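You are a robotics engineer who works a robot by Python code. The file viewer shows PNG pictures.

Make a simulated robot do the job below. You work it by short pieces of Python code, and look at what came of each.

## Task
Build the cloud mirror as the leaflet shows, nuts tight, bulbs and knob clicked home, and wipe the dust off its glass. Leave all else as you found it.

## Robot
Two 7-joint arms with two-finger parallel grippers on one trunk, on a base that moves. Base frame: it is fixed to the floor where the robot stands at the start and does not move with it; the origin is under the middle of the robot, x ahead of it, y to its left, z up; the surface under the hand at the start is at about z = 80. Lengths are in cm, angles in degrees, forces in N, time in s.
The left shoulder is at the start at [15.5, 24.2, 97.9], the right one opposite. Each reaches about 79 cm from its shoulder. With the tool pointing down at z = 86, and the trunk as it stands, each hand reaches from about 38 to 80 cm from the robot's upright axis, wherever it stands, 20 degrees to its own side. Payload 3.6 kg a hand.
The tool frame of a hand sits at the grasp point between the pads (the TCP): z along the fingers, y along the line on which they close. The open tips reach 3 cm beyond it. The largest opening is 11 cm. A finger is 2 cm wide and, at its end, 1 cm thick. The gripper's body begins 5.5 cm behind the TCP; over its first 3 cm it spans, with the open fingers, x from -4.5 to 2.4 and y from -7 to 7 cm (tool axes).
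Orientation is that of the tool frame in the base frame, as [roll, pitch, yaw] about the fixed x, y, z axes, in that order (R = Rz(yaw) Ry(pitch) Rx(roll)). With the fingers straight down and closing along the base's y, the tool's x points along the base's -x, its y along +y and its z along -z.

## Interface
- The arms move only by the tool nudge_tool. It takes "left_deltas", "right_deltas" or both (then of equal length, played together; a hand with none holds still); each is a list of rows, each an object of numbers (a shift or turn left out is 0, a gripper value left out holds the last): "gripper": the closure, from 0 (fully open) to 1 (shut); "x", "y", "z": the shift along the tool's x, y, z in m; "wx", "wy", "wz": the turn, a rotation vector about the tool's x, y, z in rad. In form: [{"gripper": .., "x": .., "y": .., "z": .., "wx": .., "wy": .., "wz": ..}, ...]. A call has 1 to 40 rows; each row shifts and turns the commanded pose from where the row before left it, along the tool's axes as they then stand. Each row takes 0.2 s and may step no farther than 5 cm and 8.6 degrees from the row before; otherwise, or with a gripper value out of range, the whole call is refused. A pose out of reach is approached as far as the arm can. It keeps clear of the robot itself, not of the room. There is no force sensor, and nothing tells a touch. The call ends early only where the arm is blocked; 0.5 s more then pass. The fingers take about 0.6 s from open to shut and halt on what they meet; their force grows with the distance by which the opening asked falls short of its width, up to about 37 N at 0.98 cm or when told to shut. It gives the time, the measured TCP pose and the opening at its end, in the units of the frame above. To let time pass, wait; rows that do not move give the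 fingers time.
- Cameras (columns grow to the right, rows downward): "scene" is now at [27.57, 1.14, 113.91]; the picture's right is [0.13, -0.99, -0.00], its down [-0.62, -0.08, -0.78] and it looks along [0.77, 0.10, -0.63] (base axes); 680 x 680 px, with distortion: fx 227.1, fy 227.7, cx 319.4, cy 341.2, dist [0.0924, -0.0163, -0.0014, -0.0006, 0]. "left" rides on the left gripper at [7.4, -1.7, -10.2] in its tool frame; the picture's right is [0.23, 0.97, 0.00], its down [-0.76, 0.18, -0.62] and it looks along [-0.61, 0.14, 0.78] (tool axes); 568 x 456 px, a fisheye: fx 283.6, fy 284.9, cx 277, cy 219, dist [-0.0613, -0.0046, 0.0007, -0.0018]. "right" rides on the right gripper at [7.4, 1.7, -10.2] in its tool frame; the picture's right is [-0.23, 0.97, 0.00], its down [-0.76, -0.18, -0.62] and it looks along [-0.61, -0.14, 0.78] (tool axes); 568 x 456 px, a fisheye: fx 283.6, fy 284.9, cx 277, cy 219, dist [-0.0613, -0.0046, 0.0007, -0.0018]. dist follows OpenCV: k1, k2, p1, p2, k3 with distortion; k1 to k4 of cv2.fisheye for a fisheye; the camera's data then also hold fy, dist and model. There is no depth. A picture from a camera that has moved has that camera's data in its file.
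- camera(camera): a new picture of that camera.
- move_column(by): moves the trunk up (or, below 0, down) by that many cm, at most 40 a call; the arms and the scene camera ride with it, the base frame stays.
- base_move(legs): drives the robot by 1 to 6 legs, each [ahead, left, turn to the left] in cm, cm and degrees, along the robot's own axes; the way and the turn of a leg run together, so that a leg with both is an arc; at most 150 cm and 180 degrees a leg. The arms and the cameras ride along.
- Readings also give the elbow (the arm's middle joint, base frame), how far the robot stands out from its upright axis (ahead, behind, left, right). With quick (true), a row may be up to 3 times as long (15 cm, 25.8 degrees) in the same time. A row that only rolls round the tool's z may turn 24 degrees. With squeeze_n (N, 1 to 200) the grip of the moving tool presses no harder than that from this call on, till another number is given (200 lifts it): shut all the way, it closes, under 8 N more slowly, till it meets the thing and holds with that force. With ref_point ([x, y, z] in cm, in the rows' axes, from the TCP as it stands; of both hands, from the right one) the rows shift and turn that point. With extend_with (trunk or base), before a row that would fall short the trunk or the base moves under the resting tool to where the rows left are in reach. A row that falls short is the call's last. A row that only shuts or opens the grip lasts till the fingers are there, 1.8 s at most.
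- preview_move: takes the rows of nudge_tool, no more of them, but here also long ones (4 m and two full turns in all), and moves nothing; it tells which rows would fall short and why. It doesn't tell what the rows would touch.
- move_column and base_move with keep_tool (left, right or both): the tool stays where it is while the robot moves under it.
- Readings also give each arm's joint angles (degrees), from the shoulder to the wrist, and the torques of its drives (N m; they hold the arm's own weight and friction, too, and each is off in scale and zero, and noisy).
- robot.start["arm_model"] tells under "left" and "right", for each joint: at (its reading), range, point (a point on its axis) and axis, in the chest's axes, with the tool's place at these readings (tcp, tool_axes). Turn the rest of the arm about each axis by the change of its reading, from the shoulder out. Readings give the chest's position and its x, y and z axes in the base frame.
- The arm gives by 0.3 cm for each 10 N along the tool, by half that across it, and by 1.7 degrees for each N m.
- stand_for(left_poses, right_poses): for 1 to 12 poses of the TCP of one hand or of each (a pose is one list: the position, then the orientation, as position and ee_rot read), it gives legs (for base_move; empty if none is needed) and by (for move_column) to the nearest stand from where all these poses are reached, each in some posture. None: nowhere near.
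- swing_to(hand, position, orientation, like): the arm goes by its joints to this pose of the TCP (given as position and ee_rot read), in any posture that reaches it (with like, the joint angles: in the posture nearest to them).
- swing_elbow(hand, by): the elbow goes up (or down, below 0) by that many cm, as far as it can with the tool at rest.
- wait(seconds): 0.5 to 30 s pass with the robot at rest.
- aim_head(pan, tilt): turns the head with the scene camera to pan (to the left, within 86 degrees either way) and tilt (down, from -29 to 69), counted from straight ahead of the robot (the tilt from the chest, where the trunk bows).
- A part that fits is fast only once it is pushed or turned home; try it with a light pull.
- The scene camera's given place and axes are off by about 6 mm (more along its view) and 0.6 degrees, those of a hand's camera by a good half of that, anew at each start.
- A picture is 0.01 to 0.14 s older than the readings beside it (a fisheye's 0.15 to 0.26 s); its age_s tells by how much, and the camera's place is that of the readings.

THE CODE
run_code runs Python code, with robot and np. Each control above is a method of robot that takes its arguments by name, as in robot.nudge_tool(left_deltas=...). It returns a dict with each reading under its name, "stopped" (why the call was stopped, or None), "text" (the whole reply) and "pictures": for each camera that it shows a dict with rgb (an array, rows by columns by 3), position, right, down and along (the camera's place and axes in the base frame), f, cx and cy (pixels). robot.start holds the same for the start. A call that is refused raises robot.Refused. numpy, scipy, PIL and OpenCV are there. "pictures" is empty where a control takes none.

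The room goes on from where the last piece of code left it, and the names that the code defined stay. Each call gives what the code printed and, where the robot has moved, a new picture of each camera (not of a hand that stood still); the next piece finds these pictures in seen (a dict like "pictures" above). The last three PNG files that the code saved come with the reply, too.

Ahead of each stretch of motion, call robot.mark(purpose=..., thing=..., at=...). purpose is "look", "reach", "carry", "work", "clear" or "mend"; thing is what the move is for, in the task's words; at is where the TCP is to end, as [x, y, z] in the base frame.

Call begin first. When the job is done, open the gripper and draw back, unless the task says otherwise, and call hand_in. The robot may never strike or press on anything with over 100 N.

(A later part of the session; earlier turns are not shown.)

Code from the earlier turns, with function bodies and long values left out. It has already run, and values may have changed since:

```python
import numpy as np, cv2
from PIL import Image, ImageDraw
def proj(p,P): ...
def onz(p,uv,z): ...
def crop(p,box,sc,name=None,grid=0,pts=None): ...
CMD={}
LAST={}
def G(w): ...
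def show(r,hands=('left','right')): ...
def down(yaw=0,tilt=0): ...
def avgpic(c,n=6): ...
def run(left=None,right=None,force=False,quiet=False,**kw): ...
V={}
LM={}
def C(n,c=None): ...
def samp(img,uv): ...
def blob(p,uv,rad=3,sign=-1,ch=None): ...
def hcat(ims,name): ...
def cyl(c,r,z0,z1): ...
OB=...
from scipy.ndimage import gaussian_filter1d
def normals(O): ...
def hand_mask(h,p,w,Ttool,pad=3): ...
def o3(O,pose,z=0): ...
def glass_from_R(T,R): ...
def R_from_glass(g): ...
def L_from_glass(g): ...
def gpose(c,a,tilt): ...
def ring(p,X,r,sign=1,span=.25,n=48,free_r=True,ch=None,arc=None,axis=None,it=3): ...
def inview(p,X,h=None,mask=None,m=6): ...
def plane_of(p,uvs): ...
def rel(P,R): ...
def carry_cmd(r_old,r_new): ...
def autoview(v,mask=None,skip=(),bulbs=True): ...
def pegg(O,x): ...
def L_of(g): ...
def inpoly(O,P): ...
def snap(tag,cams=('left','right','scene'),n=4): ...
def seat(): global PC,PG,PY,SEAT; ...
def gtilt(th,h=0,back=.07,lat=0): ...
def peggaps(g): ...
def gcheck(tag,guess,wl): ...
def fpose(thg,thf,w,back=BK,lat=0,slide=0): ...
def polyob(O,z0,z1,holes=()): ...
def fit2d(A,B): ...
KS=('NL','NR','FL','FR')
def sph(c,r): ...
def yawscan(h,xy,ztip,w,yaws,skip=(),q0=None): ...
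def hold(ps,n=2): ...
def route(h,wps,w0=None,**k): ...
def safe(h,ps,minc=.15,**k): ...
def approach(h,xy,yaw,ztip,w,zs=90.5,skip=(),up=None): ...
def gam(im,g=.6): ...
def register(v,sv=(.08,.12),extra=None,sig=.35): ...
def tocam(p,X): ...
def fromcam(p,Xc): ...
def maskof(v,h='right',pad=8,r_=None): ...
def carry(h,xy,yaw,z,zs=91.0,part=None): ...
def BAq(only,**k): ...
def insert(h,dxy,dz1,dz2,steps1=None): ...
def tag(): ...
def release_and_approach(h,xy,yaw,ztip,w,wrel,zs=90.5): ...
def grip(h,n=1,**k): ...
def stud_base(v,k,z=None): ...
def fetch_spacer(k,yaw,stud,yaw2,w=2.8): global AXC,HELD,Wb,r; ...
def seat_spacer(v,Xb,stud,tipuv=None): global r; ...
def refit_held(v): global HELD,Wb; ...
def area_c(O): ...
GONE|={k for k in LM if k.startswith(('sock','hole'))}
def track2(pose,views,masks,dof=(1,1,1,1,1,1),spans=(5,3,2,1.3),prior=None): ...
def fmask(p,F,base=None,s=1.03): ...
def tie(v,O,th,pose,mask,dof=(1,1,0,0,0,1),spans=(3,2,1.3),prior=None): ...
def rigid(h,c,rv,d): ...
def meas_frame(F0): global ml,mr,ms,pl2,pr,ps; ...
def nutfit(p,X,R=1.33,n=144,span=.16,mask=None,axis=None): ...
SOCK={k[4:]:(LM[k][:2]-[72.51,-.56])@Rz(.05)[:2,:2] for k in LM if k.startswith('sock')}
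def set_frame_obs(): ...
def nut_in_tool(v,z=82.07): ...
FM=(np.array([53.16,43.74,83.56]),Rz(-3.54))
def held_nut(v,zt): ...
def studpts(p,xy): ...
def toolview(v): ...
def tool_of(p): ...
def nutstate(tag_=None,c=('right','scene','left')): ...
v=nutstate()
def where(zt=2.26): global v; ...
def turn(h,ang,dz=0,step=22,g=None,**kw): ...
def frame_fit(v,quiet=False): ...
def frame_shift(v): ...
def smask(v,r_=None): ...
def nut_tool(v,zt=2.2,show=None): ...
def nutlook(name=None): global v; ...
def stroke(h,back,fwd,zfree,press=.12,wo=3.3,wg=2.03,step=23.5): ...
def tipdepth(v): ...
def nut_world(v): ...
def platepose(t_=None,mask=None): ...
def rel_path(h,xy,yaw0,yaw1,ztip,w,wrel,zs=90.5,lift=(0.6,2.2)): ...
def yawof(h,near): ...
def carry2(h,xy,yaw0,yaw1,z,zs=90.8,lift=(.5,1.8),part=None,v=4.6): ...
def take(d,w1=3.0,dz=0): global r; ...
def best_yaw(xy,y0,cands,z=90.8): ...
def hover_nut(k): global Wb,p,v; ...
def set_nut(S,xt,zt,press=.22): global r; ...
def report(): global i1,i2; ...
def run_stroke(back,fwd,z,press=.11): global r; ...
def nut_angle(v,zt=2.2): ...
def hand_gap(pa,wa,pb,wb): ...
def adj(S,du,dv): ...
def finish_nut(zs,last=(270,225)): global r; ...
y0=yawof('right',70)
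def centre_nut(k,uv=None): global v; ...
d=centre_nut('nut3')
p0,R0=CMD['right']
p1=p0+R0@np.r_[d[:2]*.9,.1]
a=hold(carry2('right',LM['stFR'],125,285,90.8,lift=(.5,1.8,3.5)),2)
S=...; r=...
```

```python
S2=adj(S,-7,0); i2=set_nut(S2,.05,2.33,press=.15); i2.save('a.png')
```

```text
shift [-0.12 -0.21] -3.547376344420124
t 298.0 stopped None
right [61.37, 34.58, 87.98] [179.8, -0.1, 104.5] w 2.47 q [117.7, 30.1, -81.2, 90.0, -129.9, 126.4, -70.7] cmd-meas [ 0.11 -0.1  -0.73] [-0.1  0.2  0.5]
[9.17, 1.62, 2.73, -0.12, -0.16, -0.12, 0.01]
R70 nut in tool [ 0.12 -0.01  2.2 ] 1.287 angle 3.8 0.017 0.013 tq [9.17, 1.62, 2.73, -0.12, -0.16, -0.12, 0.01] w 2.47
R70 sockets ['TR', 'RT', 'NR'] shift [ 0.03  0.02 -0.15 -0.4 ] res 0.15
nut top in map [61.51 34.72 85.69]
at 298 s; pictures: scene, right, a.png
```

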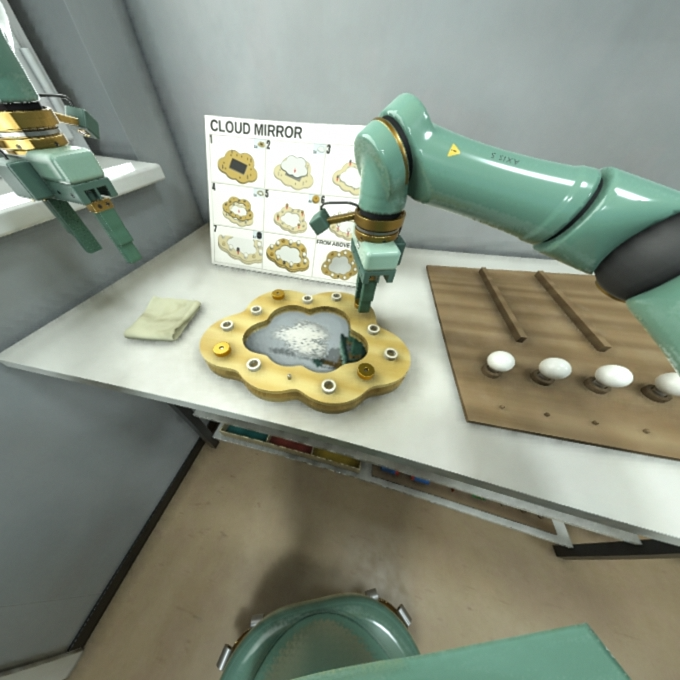

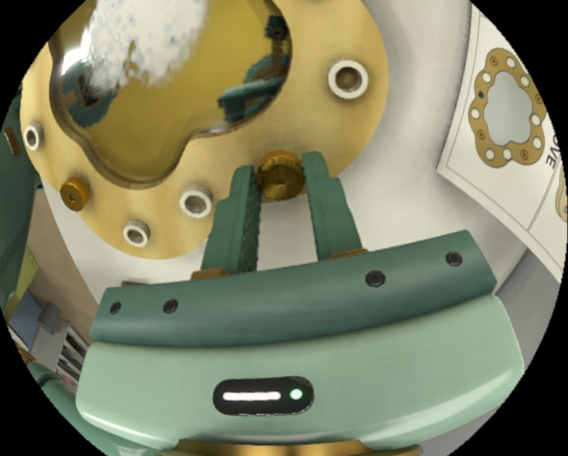

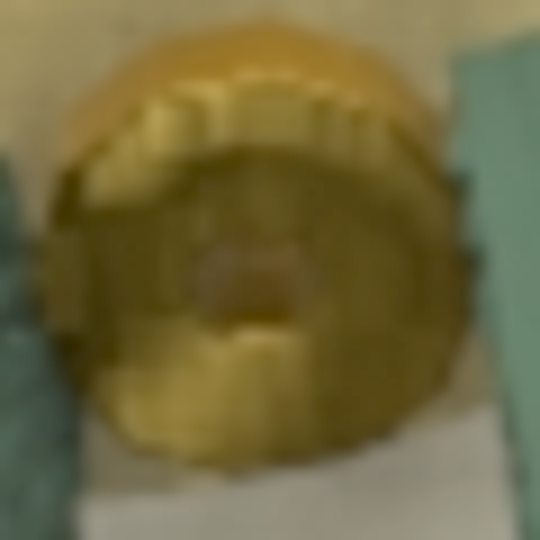

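```python
robot.mark(purpose='mend',thing='nut',at=np.r_[LM['stFR'][:2],87.4].tolist())
p0,R0=CMD['right']; p1=p0+[.1,-.02,.85]
r=run(right=hold([(p0+[0,0,.6],R0),(p1,R0)],2)); print(r['right_joint torques'])
i2=nutlook(); s,yw=frame_fit(v); T=tool_of(C(V[v])); print('nut bottom in map',T[0]+T[1]@[.05,0,2.33+1.15]-s, LM['stFR'])
P=avgpic('right',12); gam(crop(P,(252,148,312,208),9),.6).save('a.png')
```

```text
t 298.9 stopped None
right [61.73, 34.55, 88.1] [-179.9, 0.1, 104.5] w 2.47 q [118.3, 30.0, -81.6, 89.5, -129.7, 126.7, -71.1] cmd-meas [-0.15 -0.09  0.  ] [ 0.1 -0.1  0.5]
[15.89, 0.13, 8.11, -0.44, 0.11, -0.12, -0.03]
R71 nut in tool [ 0.12 -0.02  2.2 ] 1.301 angle 1.1 0.017 0.014 tq [15.89, 0.13, 8.11, -0.44, 0.11, -0.12, -0.03] w 2.47
R71 sockets ['TR', 'RT', 'R', 'NR'] shift [ 0.04  0.01 -0.07 -0.54] res 0.3
nut bottom in map [61.7  34.64 84.66] [61.6  34.69 84.54]
at 299 s; pictures: scene, a.png
```

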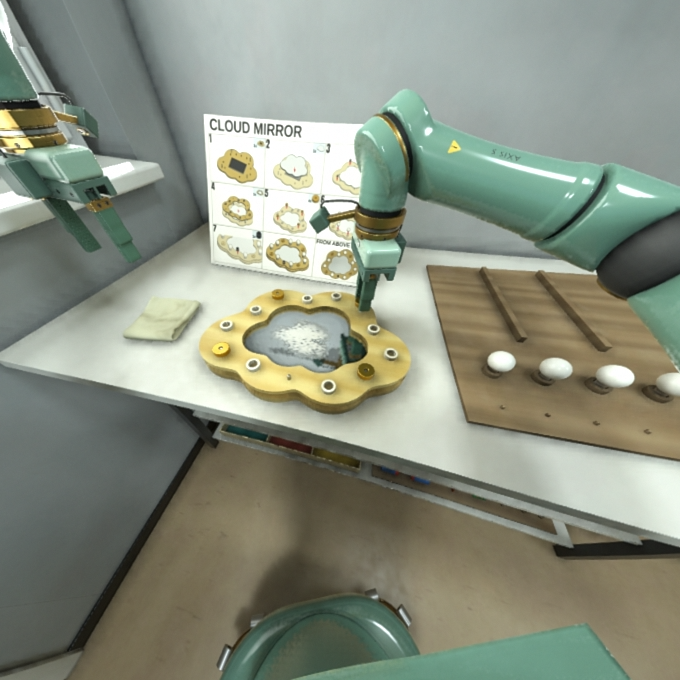

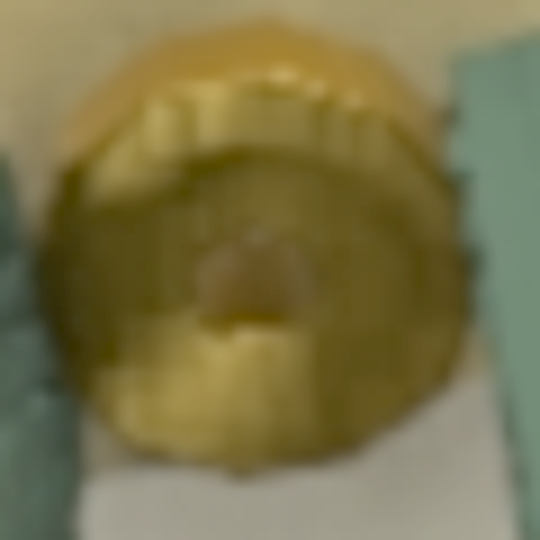

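```python
p0,R0=CMD['right']; p1=p0+[0,.01,0]
r=run(right=hold([(p1+[0,0,-z],R0) for z in(.25,.5,.75)],2)); print(r['right_joint torques'])
i2=nutlook(); s,yw=frame_fit(v); T=tool_of(C(V[v])); print('nut bottom in map',T[0]+T[1]@[.05,-.02,2.33+1.15]-s, LM['stFR'])
```

```text
t 300.0 stopped None
right [61.55, 34.52, 87.31] [-179.8, 0.1, 104.5] w 2.47 q [116.3, 30.0, -80.3, 89.9, -131.6, 127.3, -71.4] cmd-meas [ 0.03 -0.05  0.04] [ 0.1 -0.2  0.5]
[16.21, 0.74, 8.74, -0.19, -0.13, -0.61, -0.03]
R72 nut in tool [ 0.09 -0.03  2.2 ] 1.272 angle 2.2 0.024 0.017 tq [16.21, 0.74, 8.74, -0.19, -0.13, -0.61, -0.03] w 2.47
R72 sockets ['TR', 'RT', 'R', 'NR'] shift [ 0.09 -0.02  0.01 -0.15] res 0.2
nut bottom in map [61.6  34.56 83.84] [61.6  34.69 84.54]
at 300 s; pictures: scene, right
```

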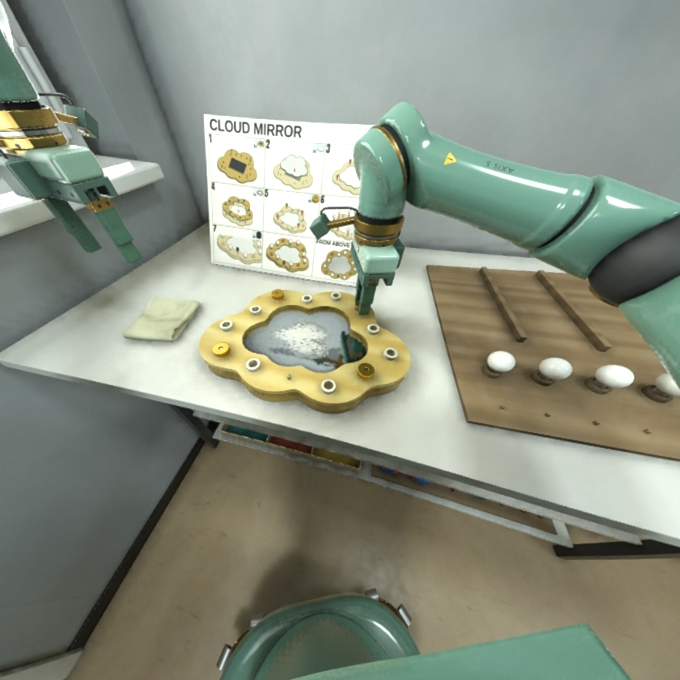

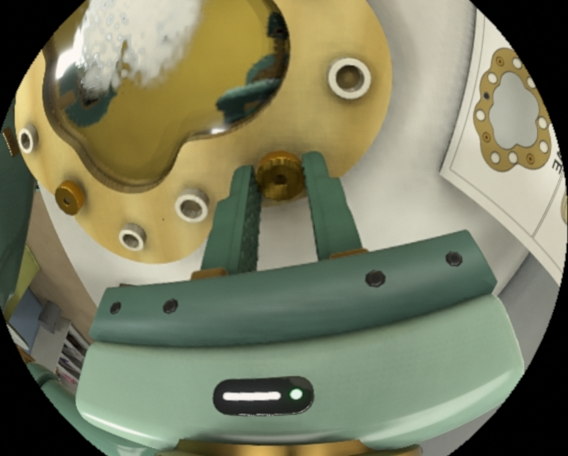

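```python
robot.mark(purpose='work',thing='nut',at=np.r_[LM['stFR'][:2],86.9].tolist())
p0,R0=CMD['right']; CMD['right']=[p0-[0,0,.25],R0]; a=[tuple(CMD['right'])]+turn('right',240,.05,step=23.8); CMD['right']=[p0,R0]
r=run(right=hold(a,2)); report()
```

```text
t 303.1 stopped None
right [61.75, 34.68, 87.24] [-179.8, 0.1, -135.4] w 2.47 q [109.4, 28.3, -70.6, 90.0, -145.6, 138.4, 161.2] cmd-meas [-0.17 -0.21 -0.19] [0.1 0.2 0.4]
R73 nut in tool [ 0.07 -0.06  2.2 ] 1.252 angle 2.8 0.02 0.018 tq [14.99, 1.83, 7.21, 0.49, 0.24, 0.2, -0.04] w 2.47
R73 sockets ['RT'] shift [ 0.01  0.02  0.   -0.  ] res 0.0
TCP z in map 87.30 nut angle in world 11.8 tip edge -5.4
at 303 s; pictures: scene, right, a.png
```

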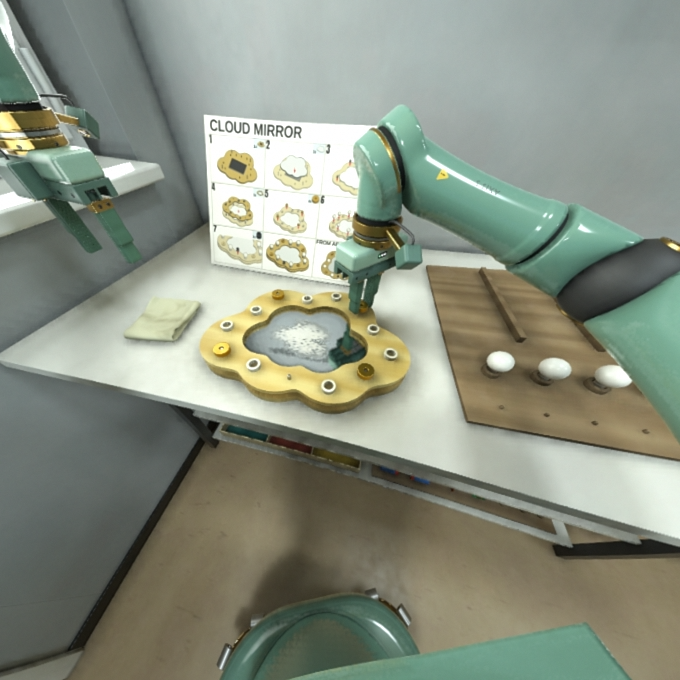

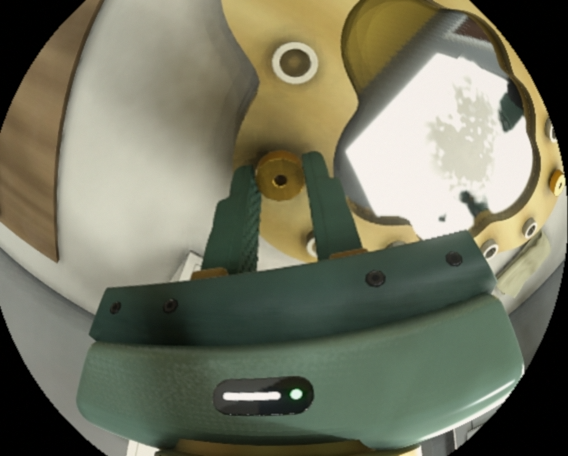

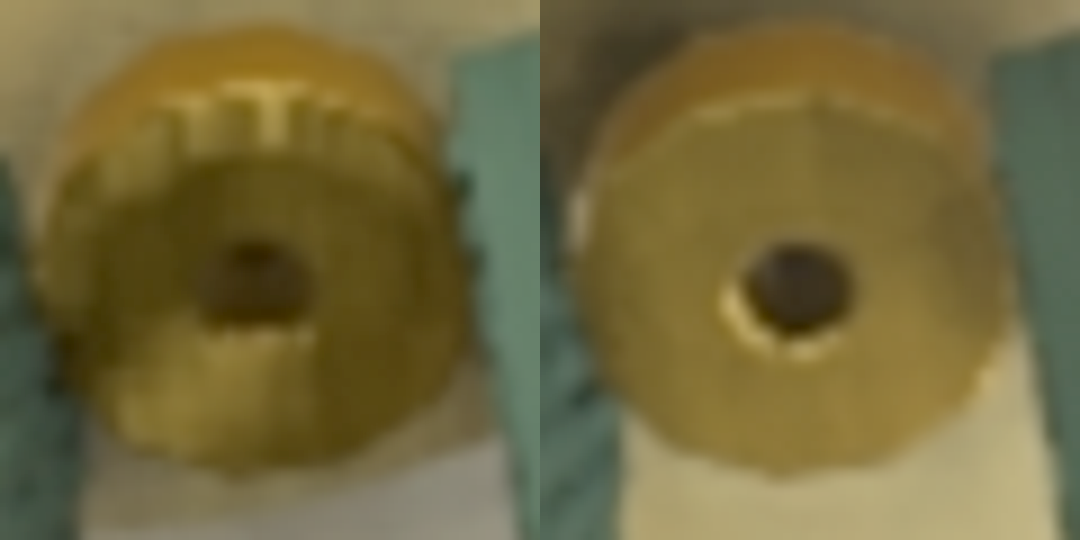

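```python
finish_nut((87.12,87.03,86.94,86.88),last=(340,295)); platepose();
```

```text
t 311.9 q7 163.1 z 87.08
R74 nut in tool [-0.05 -0.04  2.2 ] 1.279 angle 12.8 0.013 0.017 tq [16.81, 0.81, 7.85, 0.72, 0.24, 0.02, -0.07] w 2.31
R74 sockets ['RT'] shift [ 0.06 -0.04 -0.    0.  ] res 0.0
TCP z in map 87.11 nut angle in world 1.4 tip edge -0.4
t 320.7 q7 163.0 z 87.02
R75 nut in tool [-0.08 -0.06  2.2 ] 1.267 angle -8.9 0.018 0.024 tq [15.31, 0.52, 6.91, 0.96, 0.37, 0.1, -0.09] w 2.48
R75 sockets ['RT'] shift [ 0.12 -0.08 -0.    0.  ] res 0.0
TCP z in map 86.97 nut angle in world 23.4 tip edge 0.5
t 329.5 q7 164.3 z 86.86
R76 nut in tool [-0.01 -0.07  2.2 ] 1.265 angle -9.8 0.023 0.019 tq [14.94, 0.59, 6.89, 0.69, 0.37, 0.17, -0.05] w 2.32
R76 sockets ['RT'] shift [ 0.16 -0.02  0.    0.  ] res 0.0
TCP z in map 86.83 nut angle in world 24.0 tip edge 1.2
t 337.9 q7 124.1 z 86.86
R77 nut in tool [0.   0.02 2.2 ] 1.221 angle -4.0 0.02 0.008 tq [15.16, 0.28, 7.18, 0.49, 0.28, 0.05, -0.14] w 2.32
R77 sockets ['RT', 'R'] shift [-0.01 -0.08 -0.07 -0.8 ] res 0.025
TCP z in map 86.93 nut angle in world 4.0 tip edge 1.7
(np.float64(9.6), np.float64(0.026), [(np.float64(12.7), np.float64(0.019)), (np.float64(8.2), np.float64(0.04))])
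frame [53.28 43.63 83.56] [ 0.    0.   -3.87] 841 0.2
at 338 s; pictures: scene, right, a.png
```

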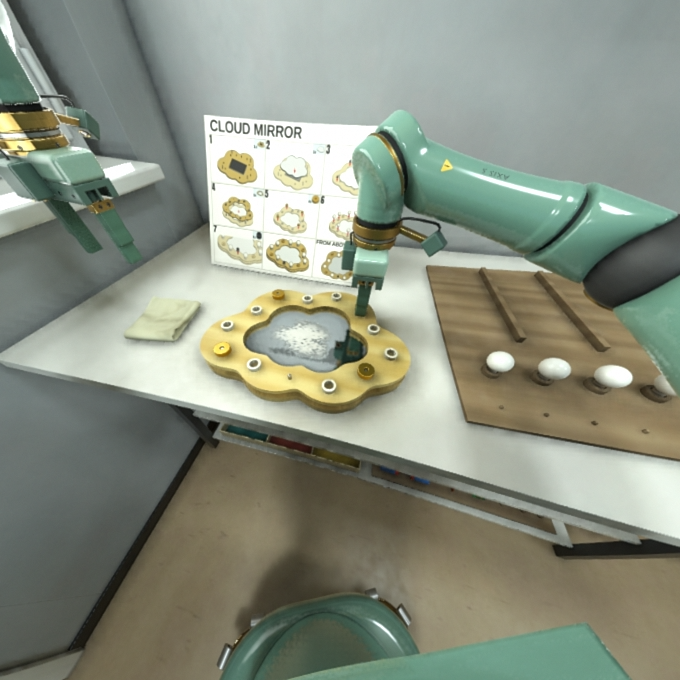

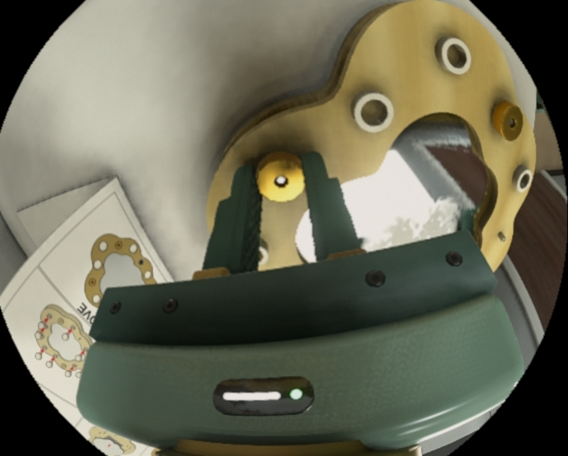

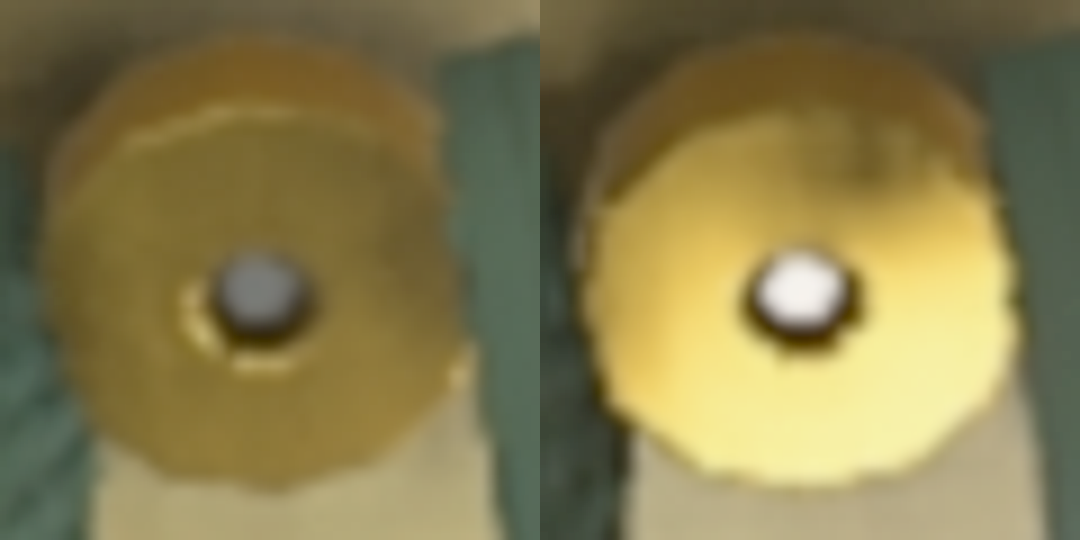

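```python
r=run(right=hold(turn('right',45,0,step=15),3)); report(); print(nut_angle(v))
```

```text
t 339.4 stopped None
right [61.53, 34.59, 86.8] [-180.0, 0.0, -136.0] w 2.36 q [110.9, 29.1, -73.6, 90.2, -141.1, 134.4, 164.7] cmd-meas [ 0.05 -0.12  0.05] [0. 0. 1.]
R78 nut in tool [-0.1  -0.04  2.2 ] 1.283 angle 14.7 0.011 0.022 tq [15.21, 0.0, 6.92, 1.14, 0.14, -0.18, -0.14] w 2.36
R78 sockets ['RT'] shift [ 0.13 -0.13 -0.    0.  ] res 0.0
TCP z in map 86.84 nut angle in world 29.2 tip edge 1.8
(np.float64(-0.2), np.float64(0.02), [(np.float64(-2.6), np.float64(0.014)), (np.float64(1.1), np.float64(0.027))])
at 339 s; pictures: scene, right, a.png
```

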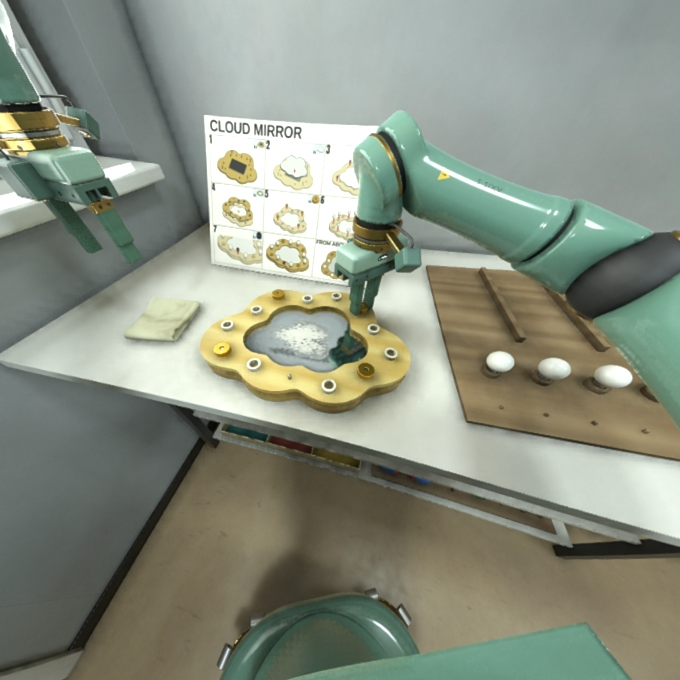

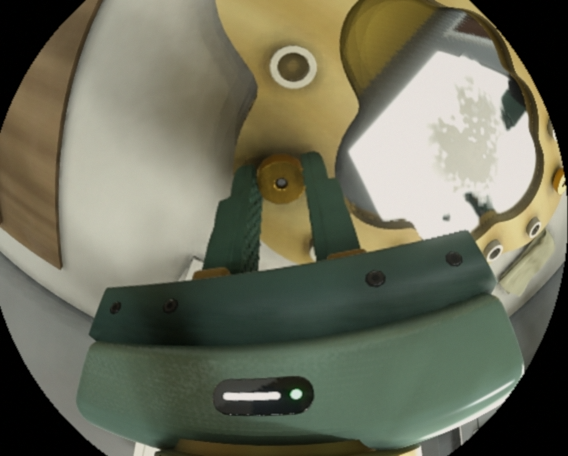

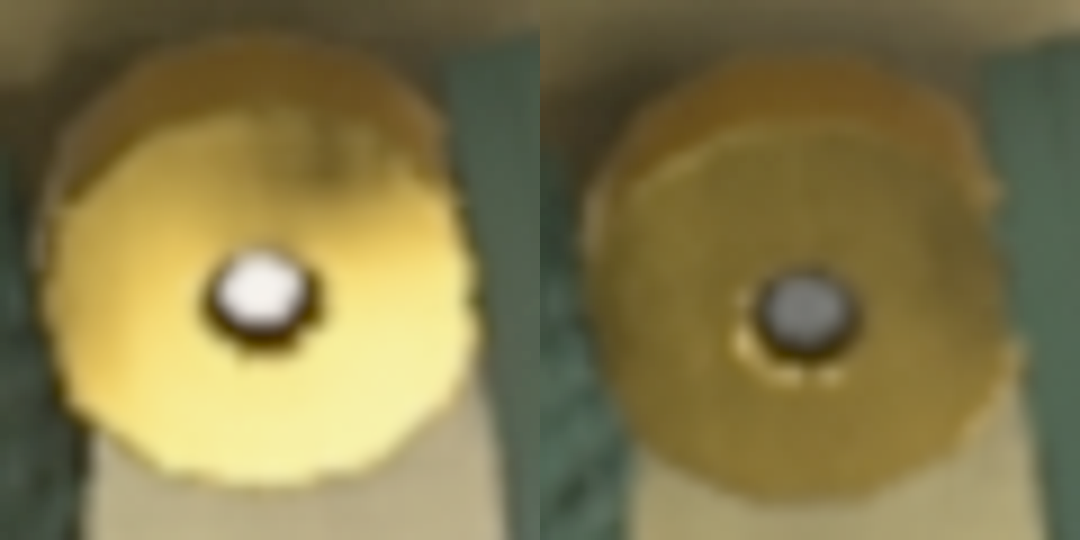

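```python
run_stroke(70,70,86.88,.02); print(nut_angle(v),r['right_ee_rot'])
```

```text
t 343.2 q7 165.3 z 86.83
R79 nut in tool [-0.03 -0.01  2.2 ] 1.289 angle 14.2 0.015 0.008 tq [15.27, 0.68, 6.89, 0.43, -0.12, -0.24, -0.18] w 2.35
R79 sockets ['RT'] shift [ 0.14  0.19  0.   -0.  ] res 0.0
TCP z in map 86.92 nut angle in world 0.1 tip edge 2.2
(np.float64(-0.0), np.float64(0.015), [(np.float64(2.0), np.float64(0.01)), (np.float64(-1.0), np.float64(0.022))]) [180.0, 0.0, -135.7]
at 343 s; pictures: scene, a.png
```

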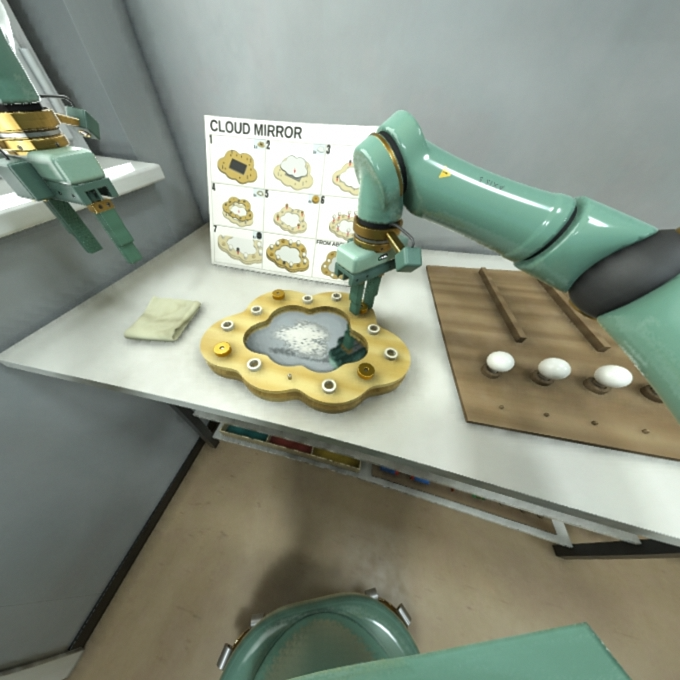

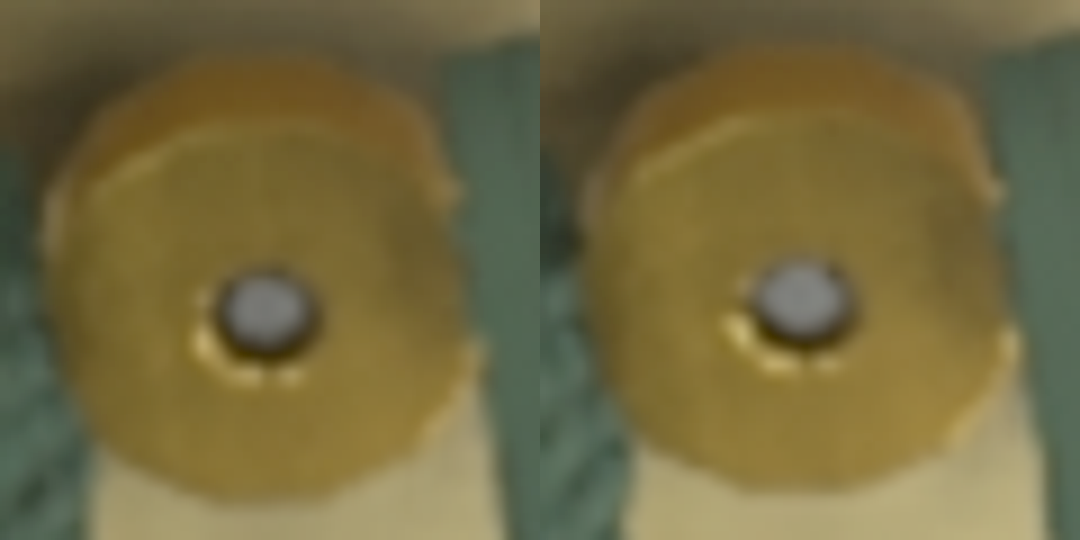

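```python
OB['onFR']=cyl(LM['stFR'],1.32,83,84.72)
c=[]
for vv in V:
    if vv[0]=='S': continue
    p=C(vv)
    for k in range(8):
        X=LM['bulb%d'%k]-[0,0,1.2]
        if inview(p,X,m=25):
            d=X-p['position']; D=np.linalg.norm(d); u=proj(p,LM['bulb%d'%k])[0].round().astype(int)
            if not(0<u[0]<568 and 0<u[1]<456): continue
            px=p['rgb'][u[1],u[0]].astype(float); el=np.degrees(np.arcsin(-d[2]/D))
            if px.min()>120 and px.max()-px.min()<30 and el<52: c.append((-round(p['f']/D*np.cos(np.radians(el)),1),round(el),vv,k))
c.sort(); print(c[:16])
ims=[]
for sc_,el,vv,k in c[:8]:
    p=C(vv); X=LM['bulb%d'%k]; u=proj(p,X-[0,0,1])[0].round().astype(int); s=int(p['f']/np.linalg.norm(X-p['position'])*3.2)
    im=gam(crop(p,(u[0]-s,u[1]-s,u[0]+s,u[1]+s),380/(2*s),pts=proj(p,X-np.array([[0,0,z] for z in(0,1.5,2,2.5,3)]))),.6); ImageDraw.Draw(im).text((4,4),'%s %d el%d'%(vv,k,el),fill=(255,0,0)); ims.append(im)
hcat(ims[:4],'a.png'); hcat(ims[4:],'b.png')
hcat([gam(crop(V['R27'],(232,5,304,77),7),.6),gam(crop(V['R27'],(250,150,290,190),12),.6),gam(crop(V['R68'],(260,62,332,134),7),.5)],'c.png')
```

```text
[(np.float64(-11.9), 44, 'R16', 1), (np.float64(-11.6), 50, 'R49', 1), (np.float64(-11.5), 37, 'R16', 2), (np.float64(-11.5), 40, 'R58', 5), (np.float64(-11.5), 52, 'R23', 6), (np.float64(-11.3), 37, 'R23', 5), (np.float64(-11.2), 35, 'R19', 1), (np.float64(-11.2), 44, 'R26', 2), (np.float64(-11.1), 49, 'R26', 1), (np.float64(-10.9), 45, 'R25', 2), (np.float64(-10.8), 50, 'R25', 1), (np.float64(-10.5), 35, 'R26', 3), (np.float64(-10.3), 36, 'R25', 3), (np.float64(-10.0), 29, 'R58', 6), (np.float64(-9.5), 27, 'R19', 0), (np.float64(-8.4), 23, 'R58', 7)]
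at 343 s; pictures: a.png, b.png, c.png
```

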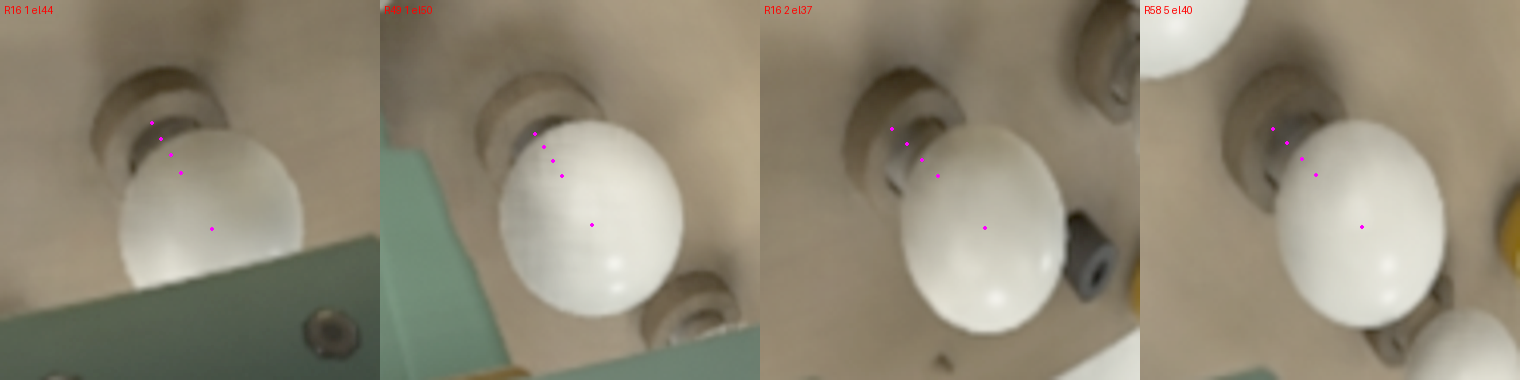

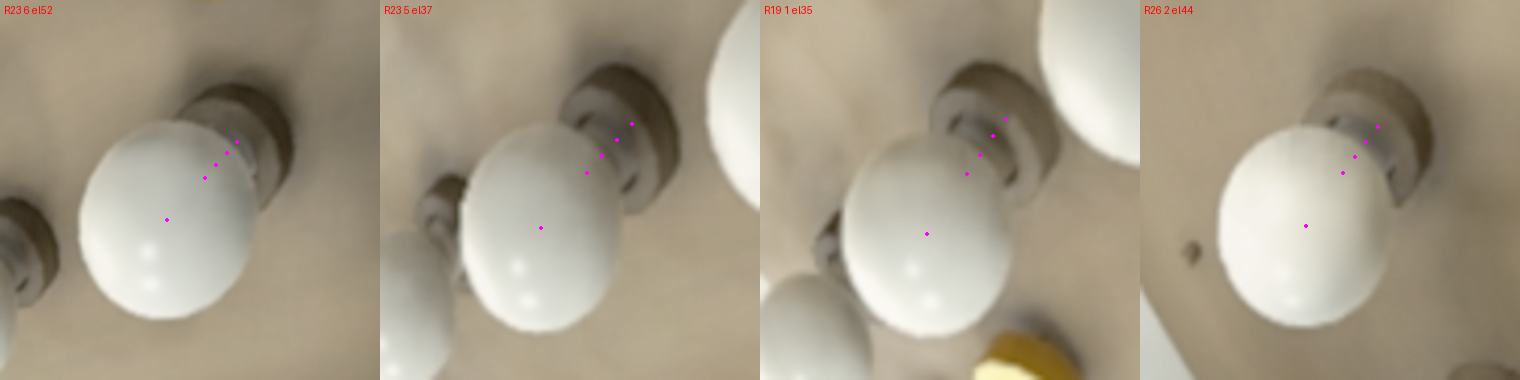

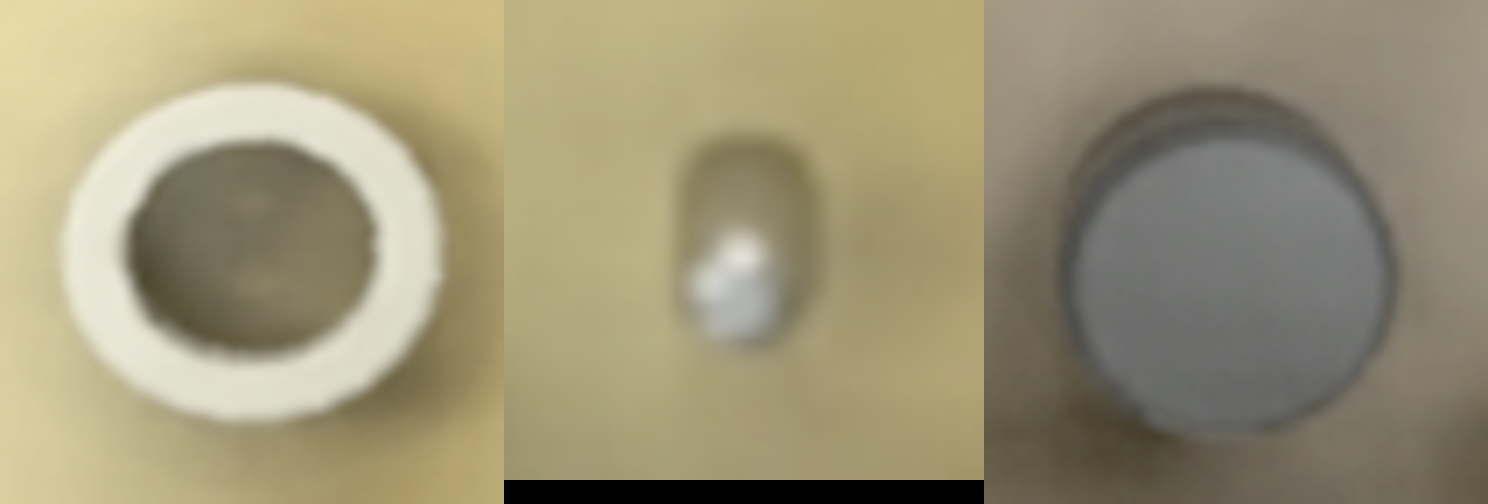

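```python
y0=yawof('right',45); print(y0)
a=rel_path('right',LM['bulb0'],y0,130,82.7,4.5,3.5,zs=90.5); print(len(a)); safe('right',a[4:],minc=.3)
robot.mark(purpose='reach',thing='bulb',at=np.r_[LM['bulb0'][:2],85.7].tolist())
r=run(right=a)
def sphere_tool(v,X0,w=None,span=.2,rad=1.55):
    """ray to a bulb's centre and its angular radius, in the tool frame"""
    q=toolview(v); m=hand_mask('right',q,r['right_grip_width'] if w is None else w,(np.zeros(3),np.eye(3)),2)
    img=q['rgb'][...,2].astype(float); o=np.array(q['position']); d=np.array(X0,float)-o; a=np.arcsin(rad/np.linalg.norm(d)); d/=np.linalg.norm(d)
    for k in range(4):
        e1=np.cross(d,[.3,.5,.8]); e1/=np.linalg.norm(e1); e2=np.cross(d,e1); E=[]; sp=span*(2.2 if k==0 else 1 if k==1 else .5)
        for t in np.linspace(0,2*np.pi,120,endpoint=False):
            aa=a*np.linspace(1-sp,1+sp,81); D=np.cos(aa)[:,None]*d+np.sin(aa)[:,None]*(np.cos(t)*e1+np.sin(t)*e2)
            uv=proj(q,o+D*30); val=samp(img,uv); g=np.abs(gaussian_filter1d(np.gradient(val),1.5)); i=g.argmax(); u=uv[i].round().astype(int)
            if 2<i<78 and np.ptp(val)>18 and m[u[1],u[0]]==0: E.append(D[i])
        E=np.array(E); keep=np.ones(len(E),bool)
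        for j in range(8):
            n=np.linalg.lstsq(E[keep],np.ones(keep.sum()),rcond=None)[0]; d=n/np.linalg.norm(n); a=np.arccos(min(1,1/np.linalg.norm(n)))
            res=(np.arccos(np.clip(E@d,-1,1))-a)*q['f']; keep=np.abs(res)<max(.3,np.percentile(np.abs(res),75))
    return o,d,a,(int(keep.sum()),round(float(res[keep].std()),2))
def centre_bulb(k):
    global v
    t_=tag(); snap(t_,('right','scene')); v='R'+t_; p=C(V[v]); T=tool_of(p); X0=(LM[k]-T[0])@T[1]
    o,d,a,q=sphere_tool(v,X0); X1=o+d*(X0[2]-o[2])/d[2]; X2=o+d*1.55/np.sin(a)
    print(v,'map says',X0,'on ray at map depth',X1,'by size',X2,'radius at map depth %.3f'%(np.linalg.norm(X1-o)*np.sin(a)),q); return X1
d=centre_bulb('bulb0')
```

```text
44.99999999999998
20
right clear [(('tip', 'bulb0'), (0.67, 15)), (('finger', 'bulb0'), (0.96, 14)), (('tip', 'hold0'), (1.13, 15))]
t 348.0 stopped None
right [52.83, 12.61, 85.9] [179.8, -0.2, -50.5] w 4.45 q [120.5, 75.1, -84.7, 128.3, -122.7, 123.3, 79.7] cmd-meas [ 0.06 -0.08 -0.2 ] [ 0.3 -0.   0.5]
R80 map says [0.09 0.12 2.01] on ray at map depth [0.18 0.1  2.01] by size [0.32 0.13 1.78] radius at map depth 1.579 (70, 0.14)
at 348 s; pictures: scene, right
```

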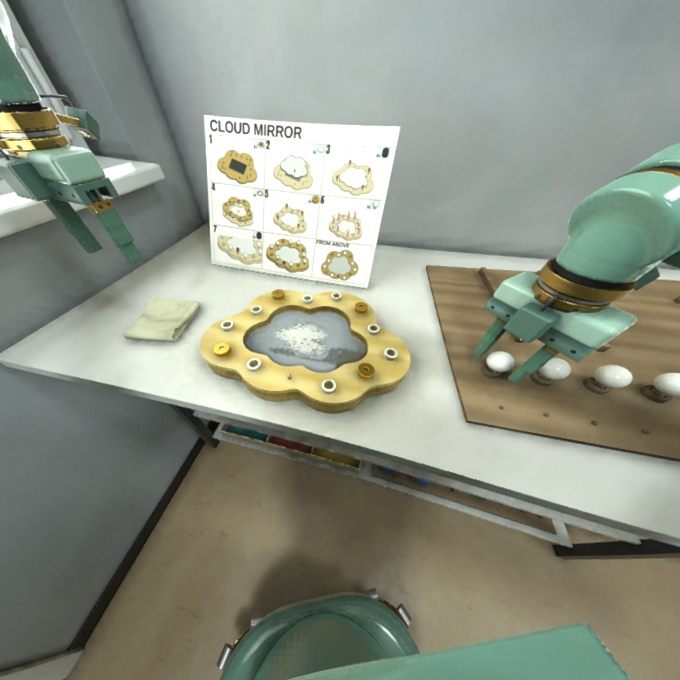

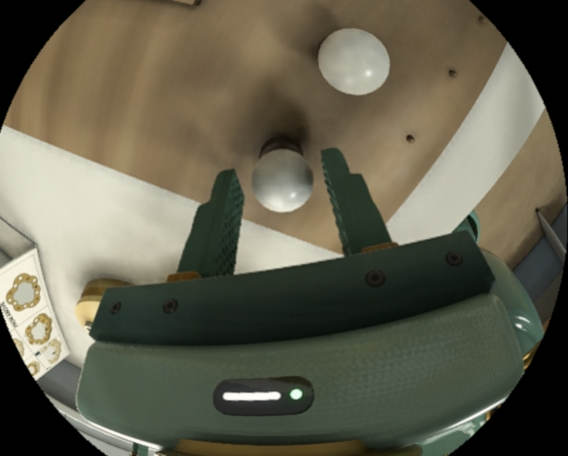

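```python
p0,R0=CMD['right']; p1=p0+R0@[d[0],d[1],0]; WB=2.45
r=run(right=[(p1,R0,G(3.9)),(p1,R0,G(3.4)),(p1,R0,G(WB)),(p1,R0,G(WB)),(p1,R0,G(WB))])
t_=tag(); snap(t_,('right','scene')); v='R'+t_; o,dd,aa,q=sphere_tool(v,[0,0,2]); print(o+dd*(2-o[2])/dd[2],o+dd*1.58/np.sin(aa),q)
gam(crop(V[v],(230,120,330,220),7),.6).save('a.png')
```

```text
t 349.2 stopped None
right [52.88, 12.5, 85.8] [179.7, -0.1, -50.5] w 2.95 q [120.6, 75.3, -84.7, 128.1, -122.8, 123.5, 79.1] cmd-meas [ 0.05 -0.18 -0.1 ] [ 0.3 -0.2  0.5]
[-0.04  0.01  2.  ] [0.01 0.02 1.92] (57, 0.15)
at 349 s; pictures: scene, right, a.png
```

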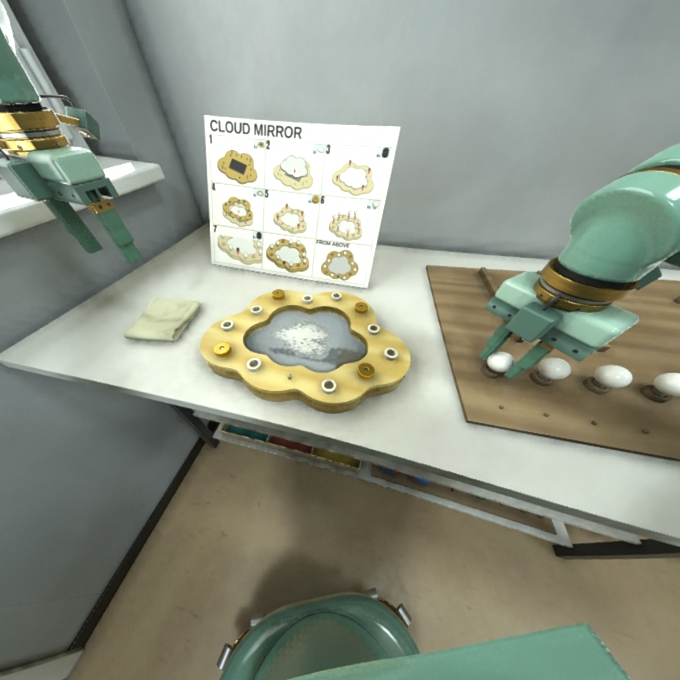

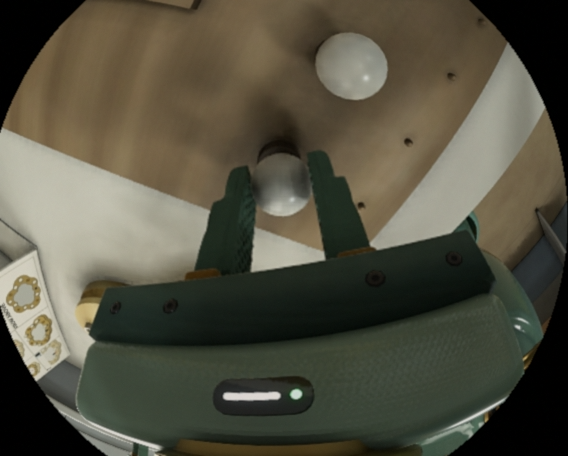

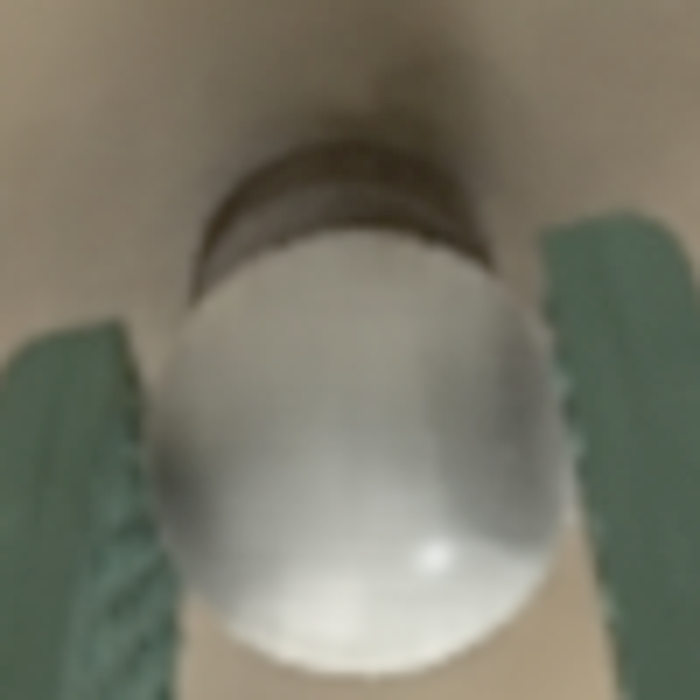

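```python
def update_plate(vv,mask=None):
    global FM
    autoview(vv); register(vv); t,R=track2(FM,[C(vv)],[smask(vv) if mask is None else mask],dof=(1,1,0,0,0,1),spans=(3,2,1.3,1.1))
    new=(t+[.04,0,0],R); M=lambda X:(np.array(X)-FM[0])@FM[1]@new[1].T+new[0]
    for k in KS: LM['st'+k]=M(LM['st'+k]); OB['on'+k]=cyl(LM['st'+k],1.32,83,84.72); OB.pop('st'+k,None)
    FM=new; set_frame_obs()
    for k,s in SOCK.items(): LM['so'+k]=np.r_[o3(s[None],FM)[0][:2],84.29]
GONE|={'bulb0'}; OB.pop('bulb0',None)
update_plate('S'+t_); print({k:LM['so'+k][:2] for k in SOCK})
def bulbpts(zt=2.0):
    t=np.radians(np.arange(0,360,30)); U=np.c_[np.cos(t),np.sin(t),0*t]
    return np.vstack([U*.65+[0,0,zt+z] for z in(2,3.05)]+[U*1.58*np.cos(e)+[0,0,zt+1.58*np.sin(e)] for e in(0,.5,1)])
def carry_bulb(k,y0,y1,zs=92.8,z=91.6):
    a=carry2('right',LM['so'+k],y0,y1,zs,zs=zs,lift=(.4,1.3,3.0)); P=a[-1][0]
    a=carry2('right',LM['so'+k],y0,y1,z+.3,zs=zs,lift=(.4,1.3,3.0))
    return a+[(np.r_[P[:2],z],down(y1))]*3
a=carry_bulb('L',130,170); print(len(a)); safe('right',a[2:],w=3,extra=bulbpts(),minc=.3); print(hand_gap(a[-1],3,CMD['left'],7))
robot.mark(purpose='carry',thing='bulb',at=np.r_[LM['soL'][:2],88.5].tolist())
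r=run(right=a); t_=tag(); snap(t_); v='R'+t_
gam(crop(V[v],(230,100,330,220),7),.7).save('a.png')
pl=C('L'+t_); u=proj(pl,LM['soL']+[0,0,3])[0].astype(int); gam(crop(avgpic('left',10),(u[0]-50,u[1]-50,u[0]+50,u[1]+50),8),.8).save('b.png')
ps=C('S'+t_); u=proj(ps,LM['soL']+[0,0,3])[0].astype(int); gam(crop(avgpic('scene',10),(u[0]-30,u[1]-30,u[0]+30,u[1]+30),12),.8).save('c.png')
```

```text
S81 bulb1(-0.1,0.0) bulb2(-0.2,0.0)
S81 reg [-0.   -0.   -0.    0.    0.01 -0.  ] n 2 rms 0.03
frame [53.28 43.63 83.56] [ 0.    0.   -3.85] 885 0.2
{'NL': array([44.87, 50.23]), 'L': array([52.34, 58.11]), 'LT': array([57.48, 54.61]), 'TL': array([62.84, 45.59]), 'TR': array([64.86, 39.79]), 'RT': array([56.4 , 31.92]), 'R': array([51.08, 29.01]), 'NR': array([43.13, 38.09])}
19
right clear [(('held', 'hold0'), (1.65, 0)), (('held', 'sockL'), (2.2, 14)), (('held', 'frame'), (2.95, 14))]
4.262251679139831
t 353.2 stopped None
right [52.58, 58.39, 91.53] [179.8, 0.2, -10.6] w 2.95 q [127.8, -15.7, -88.7, 46.6, -118.8, 121.7, 50.1] cmd-meas [-0.24 -0.28  0.07] [ 0.2 -0.2  0.6]
at 353 s; pictures: scene, right, a.png, b.png, c.png
```

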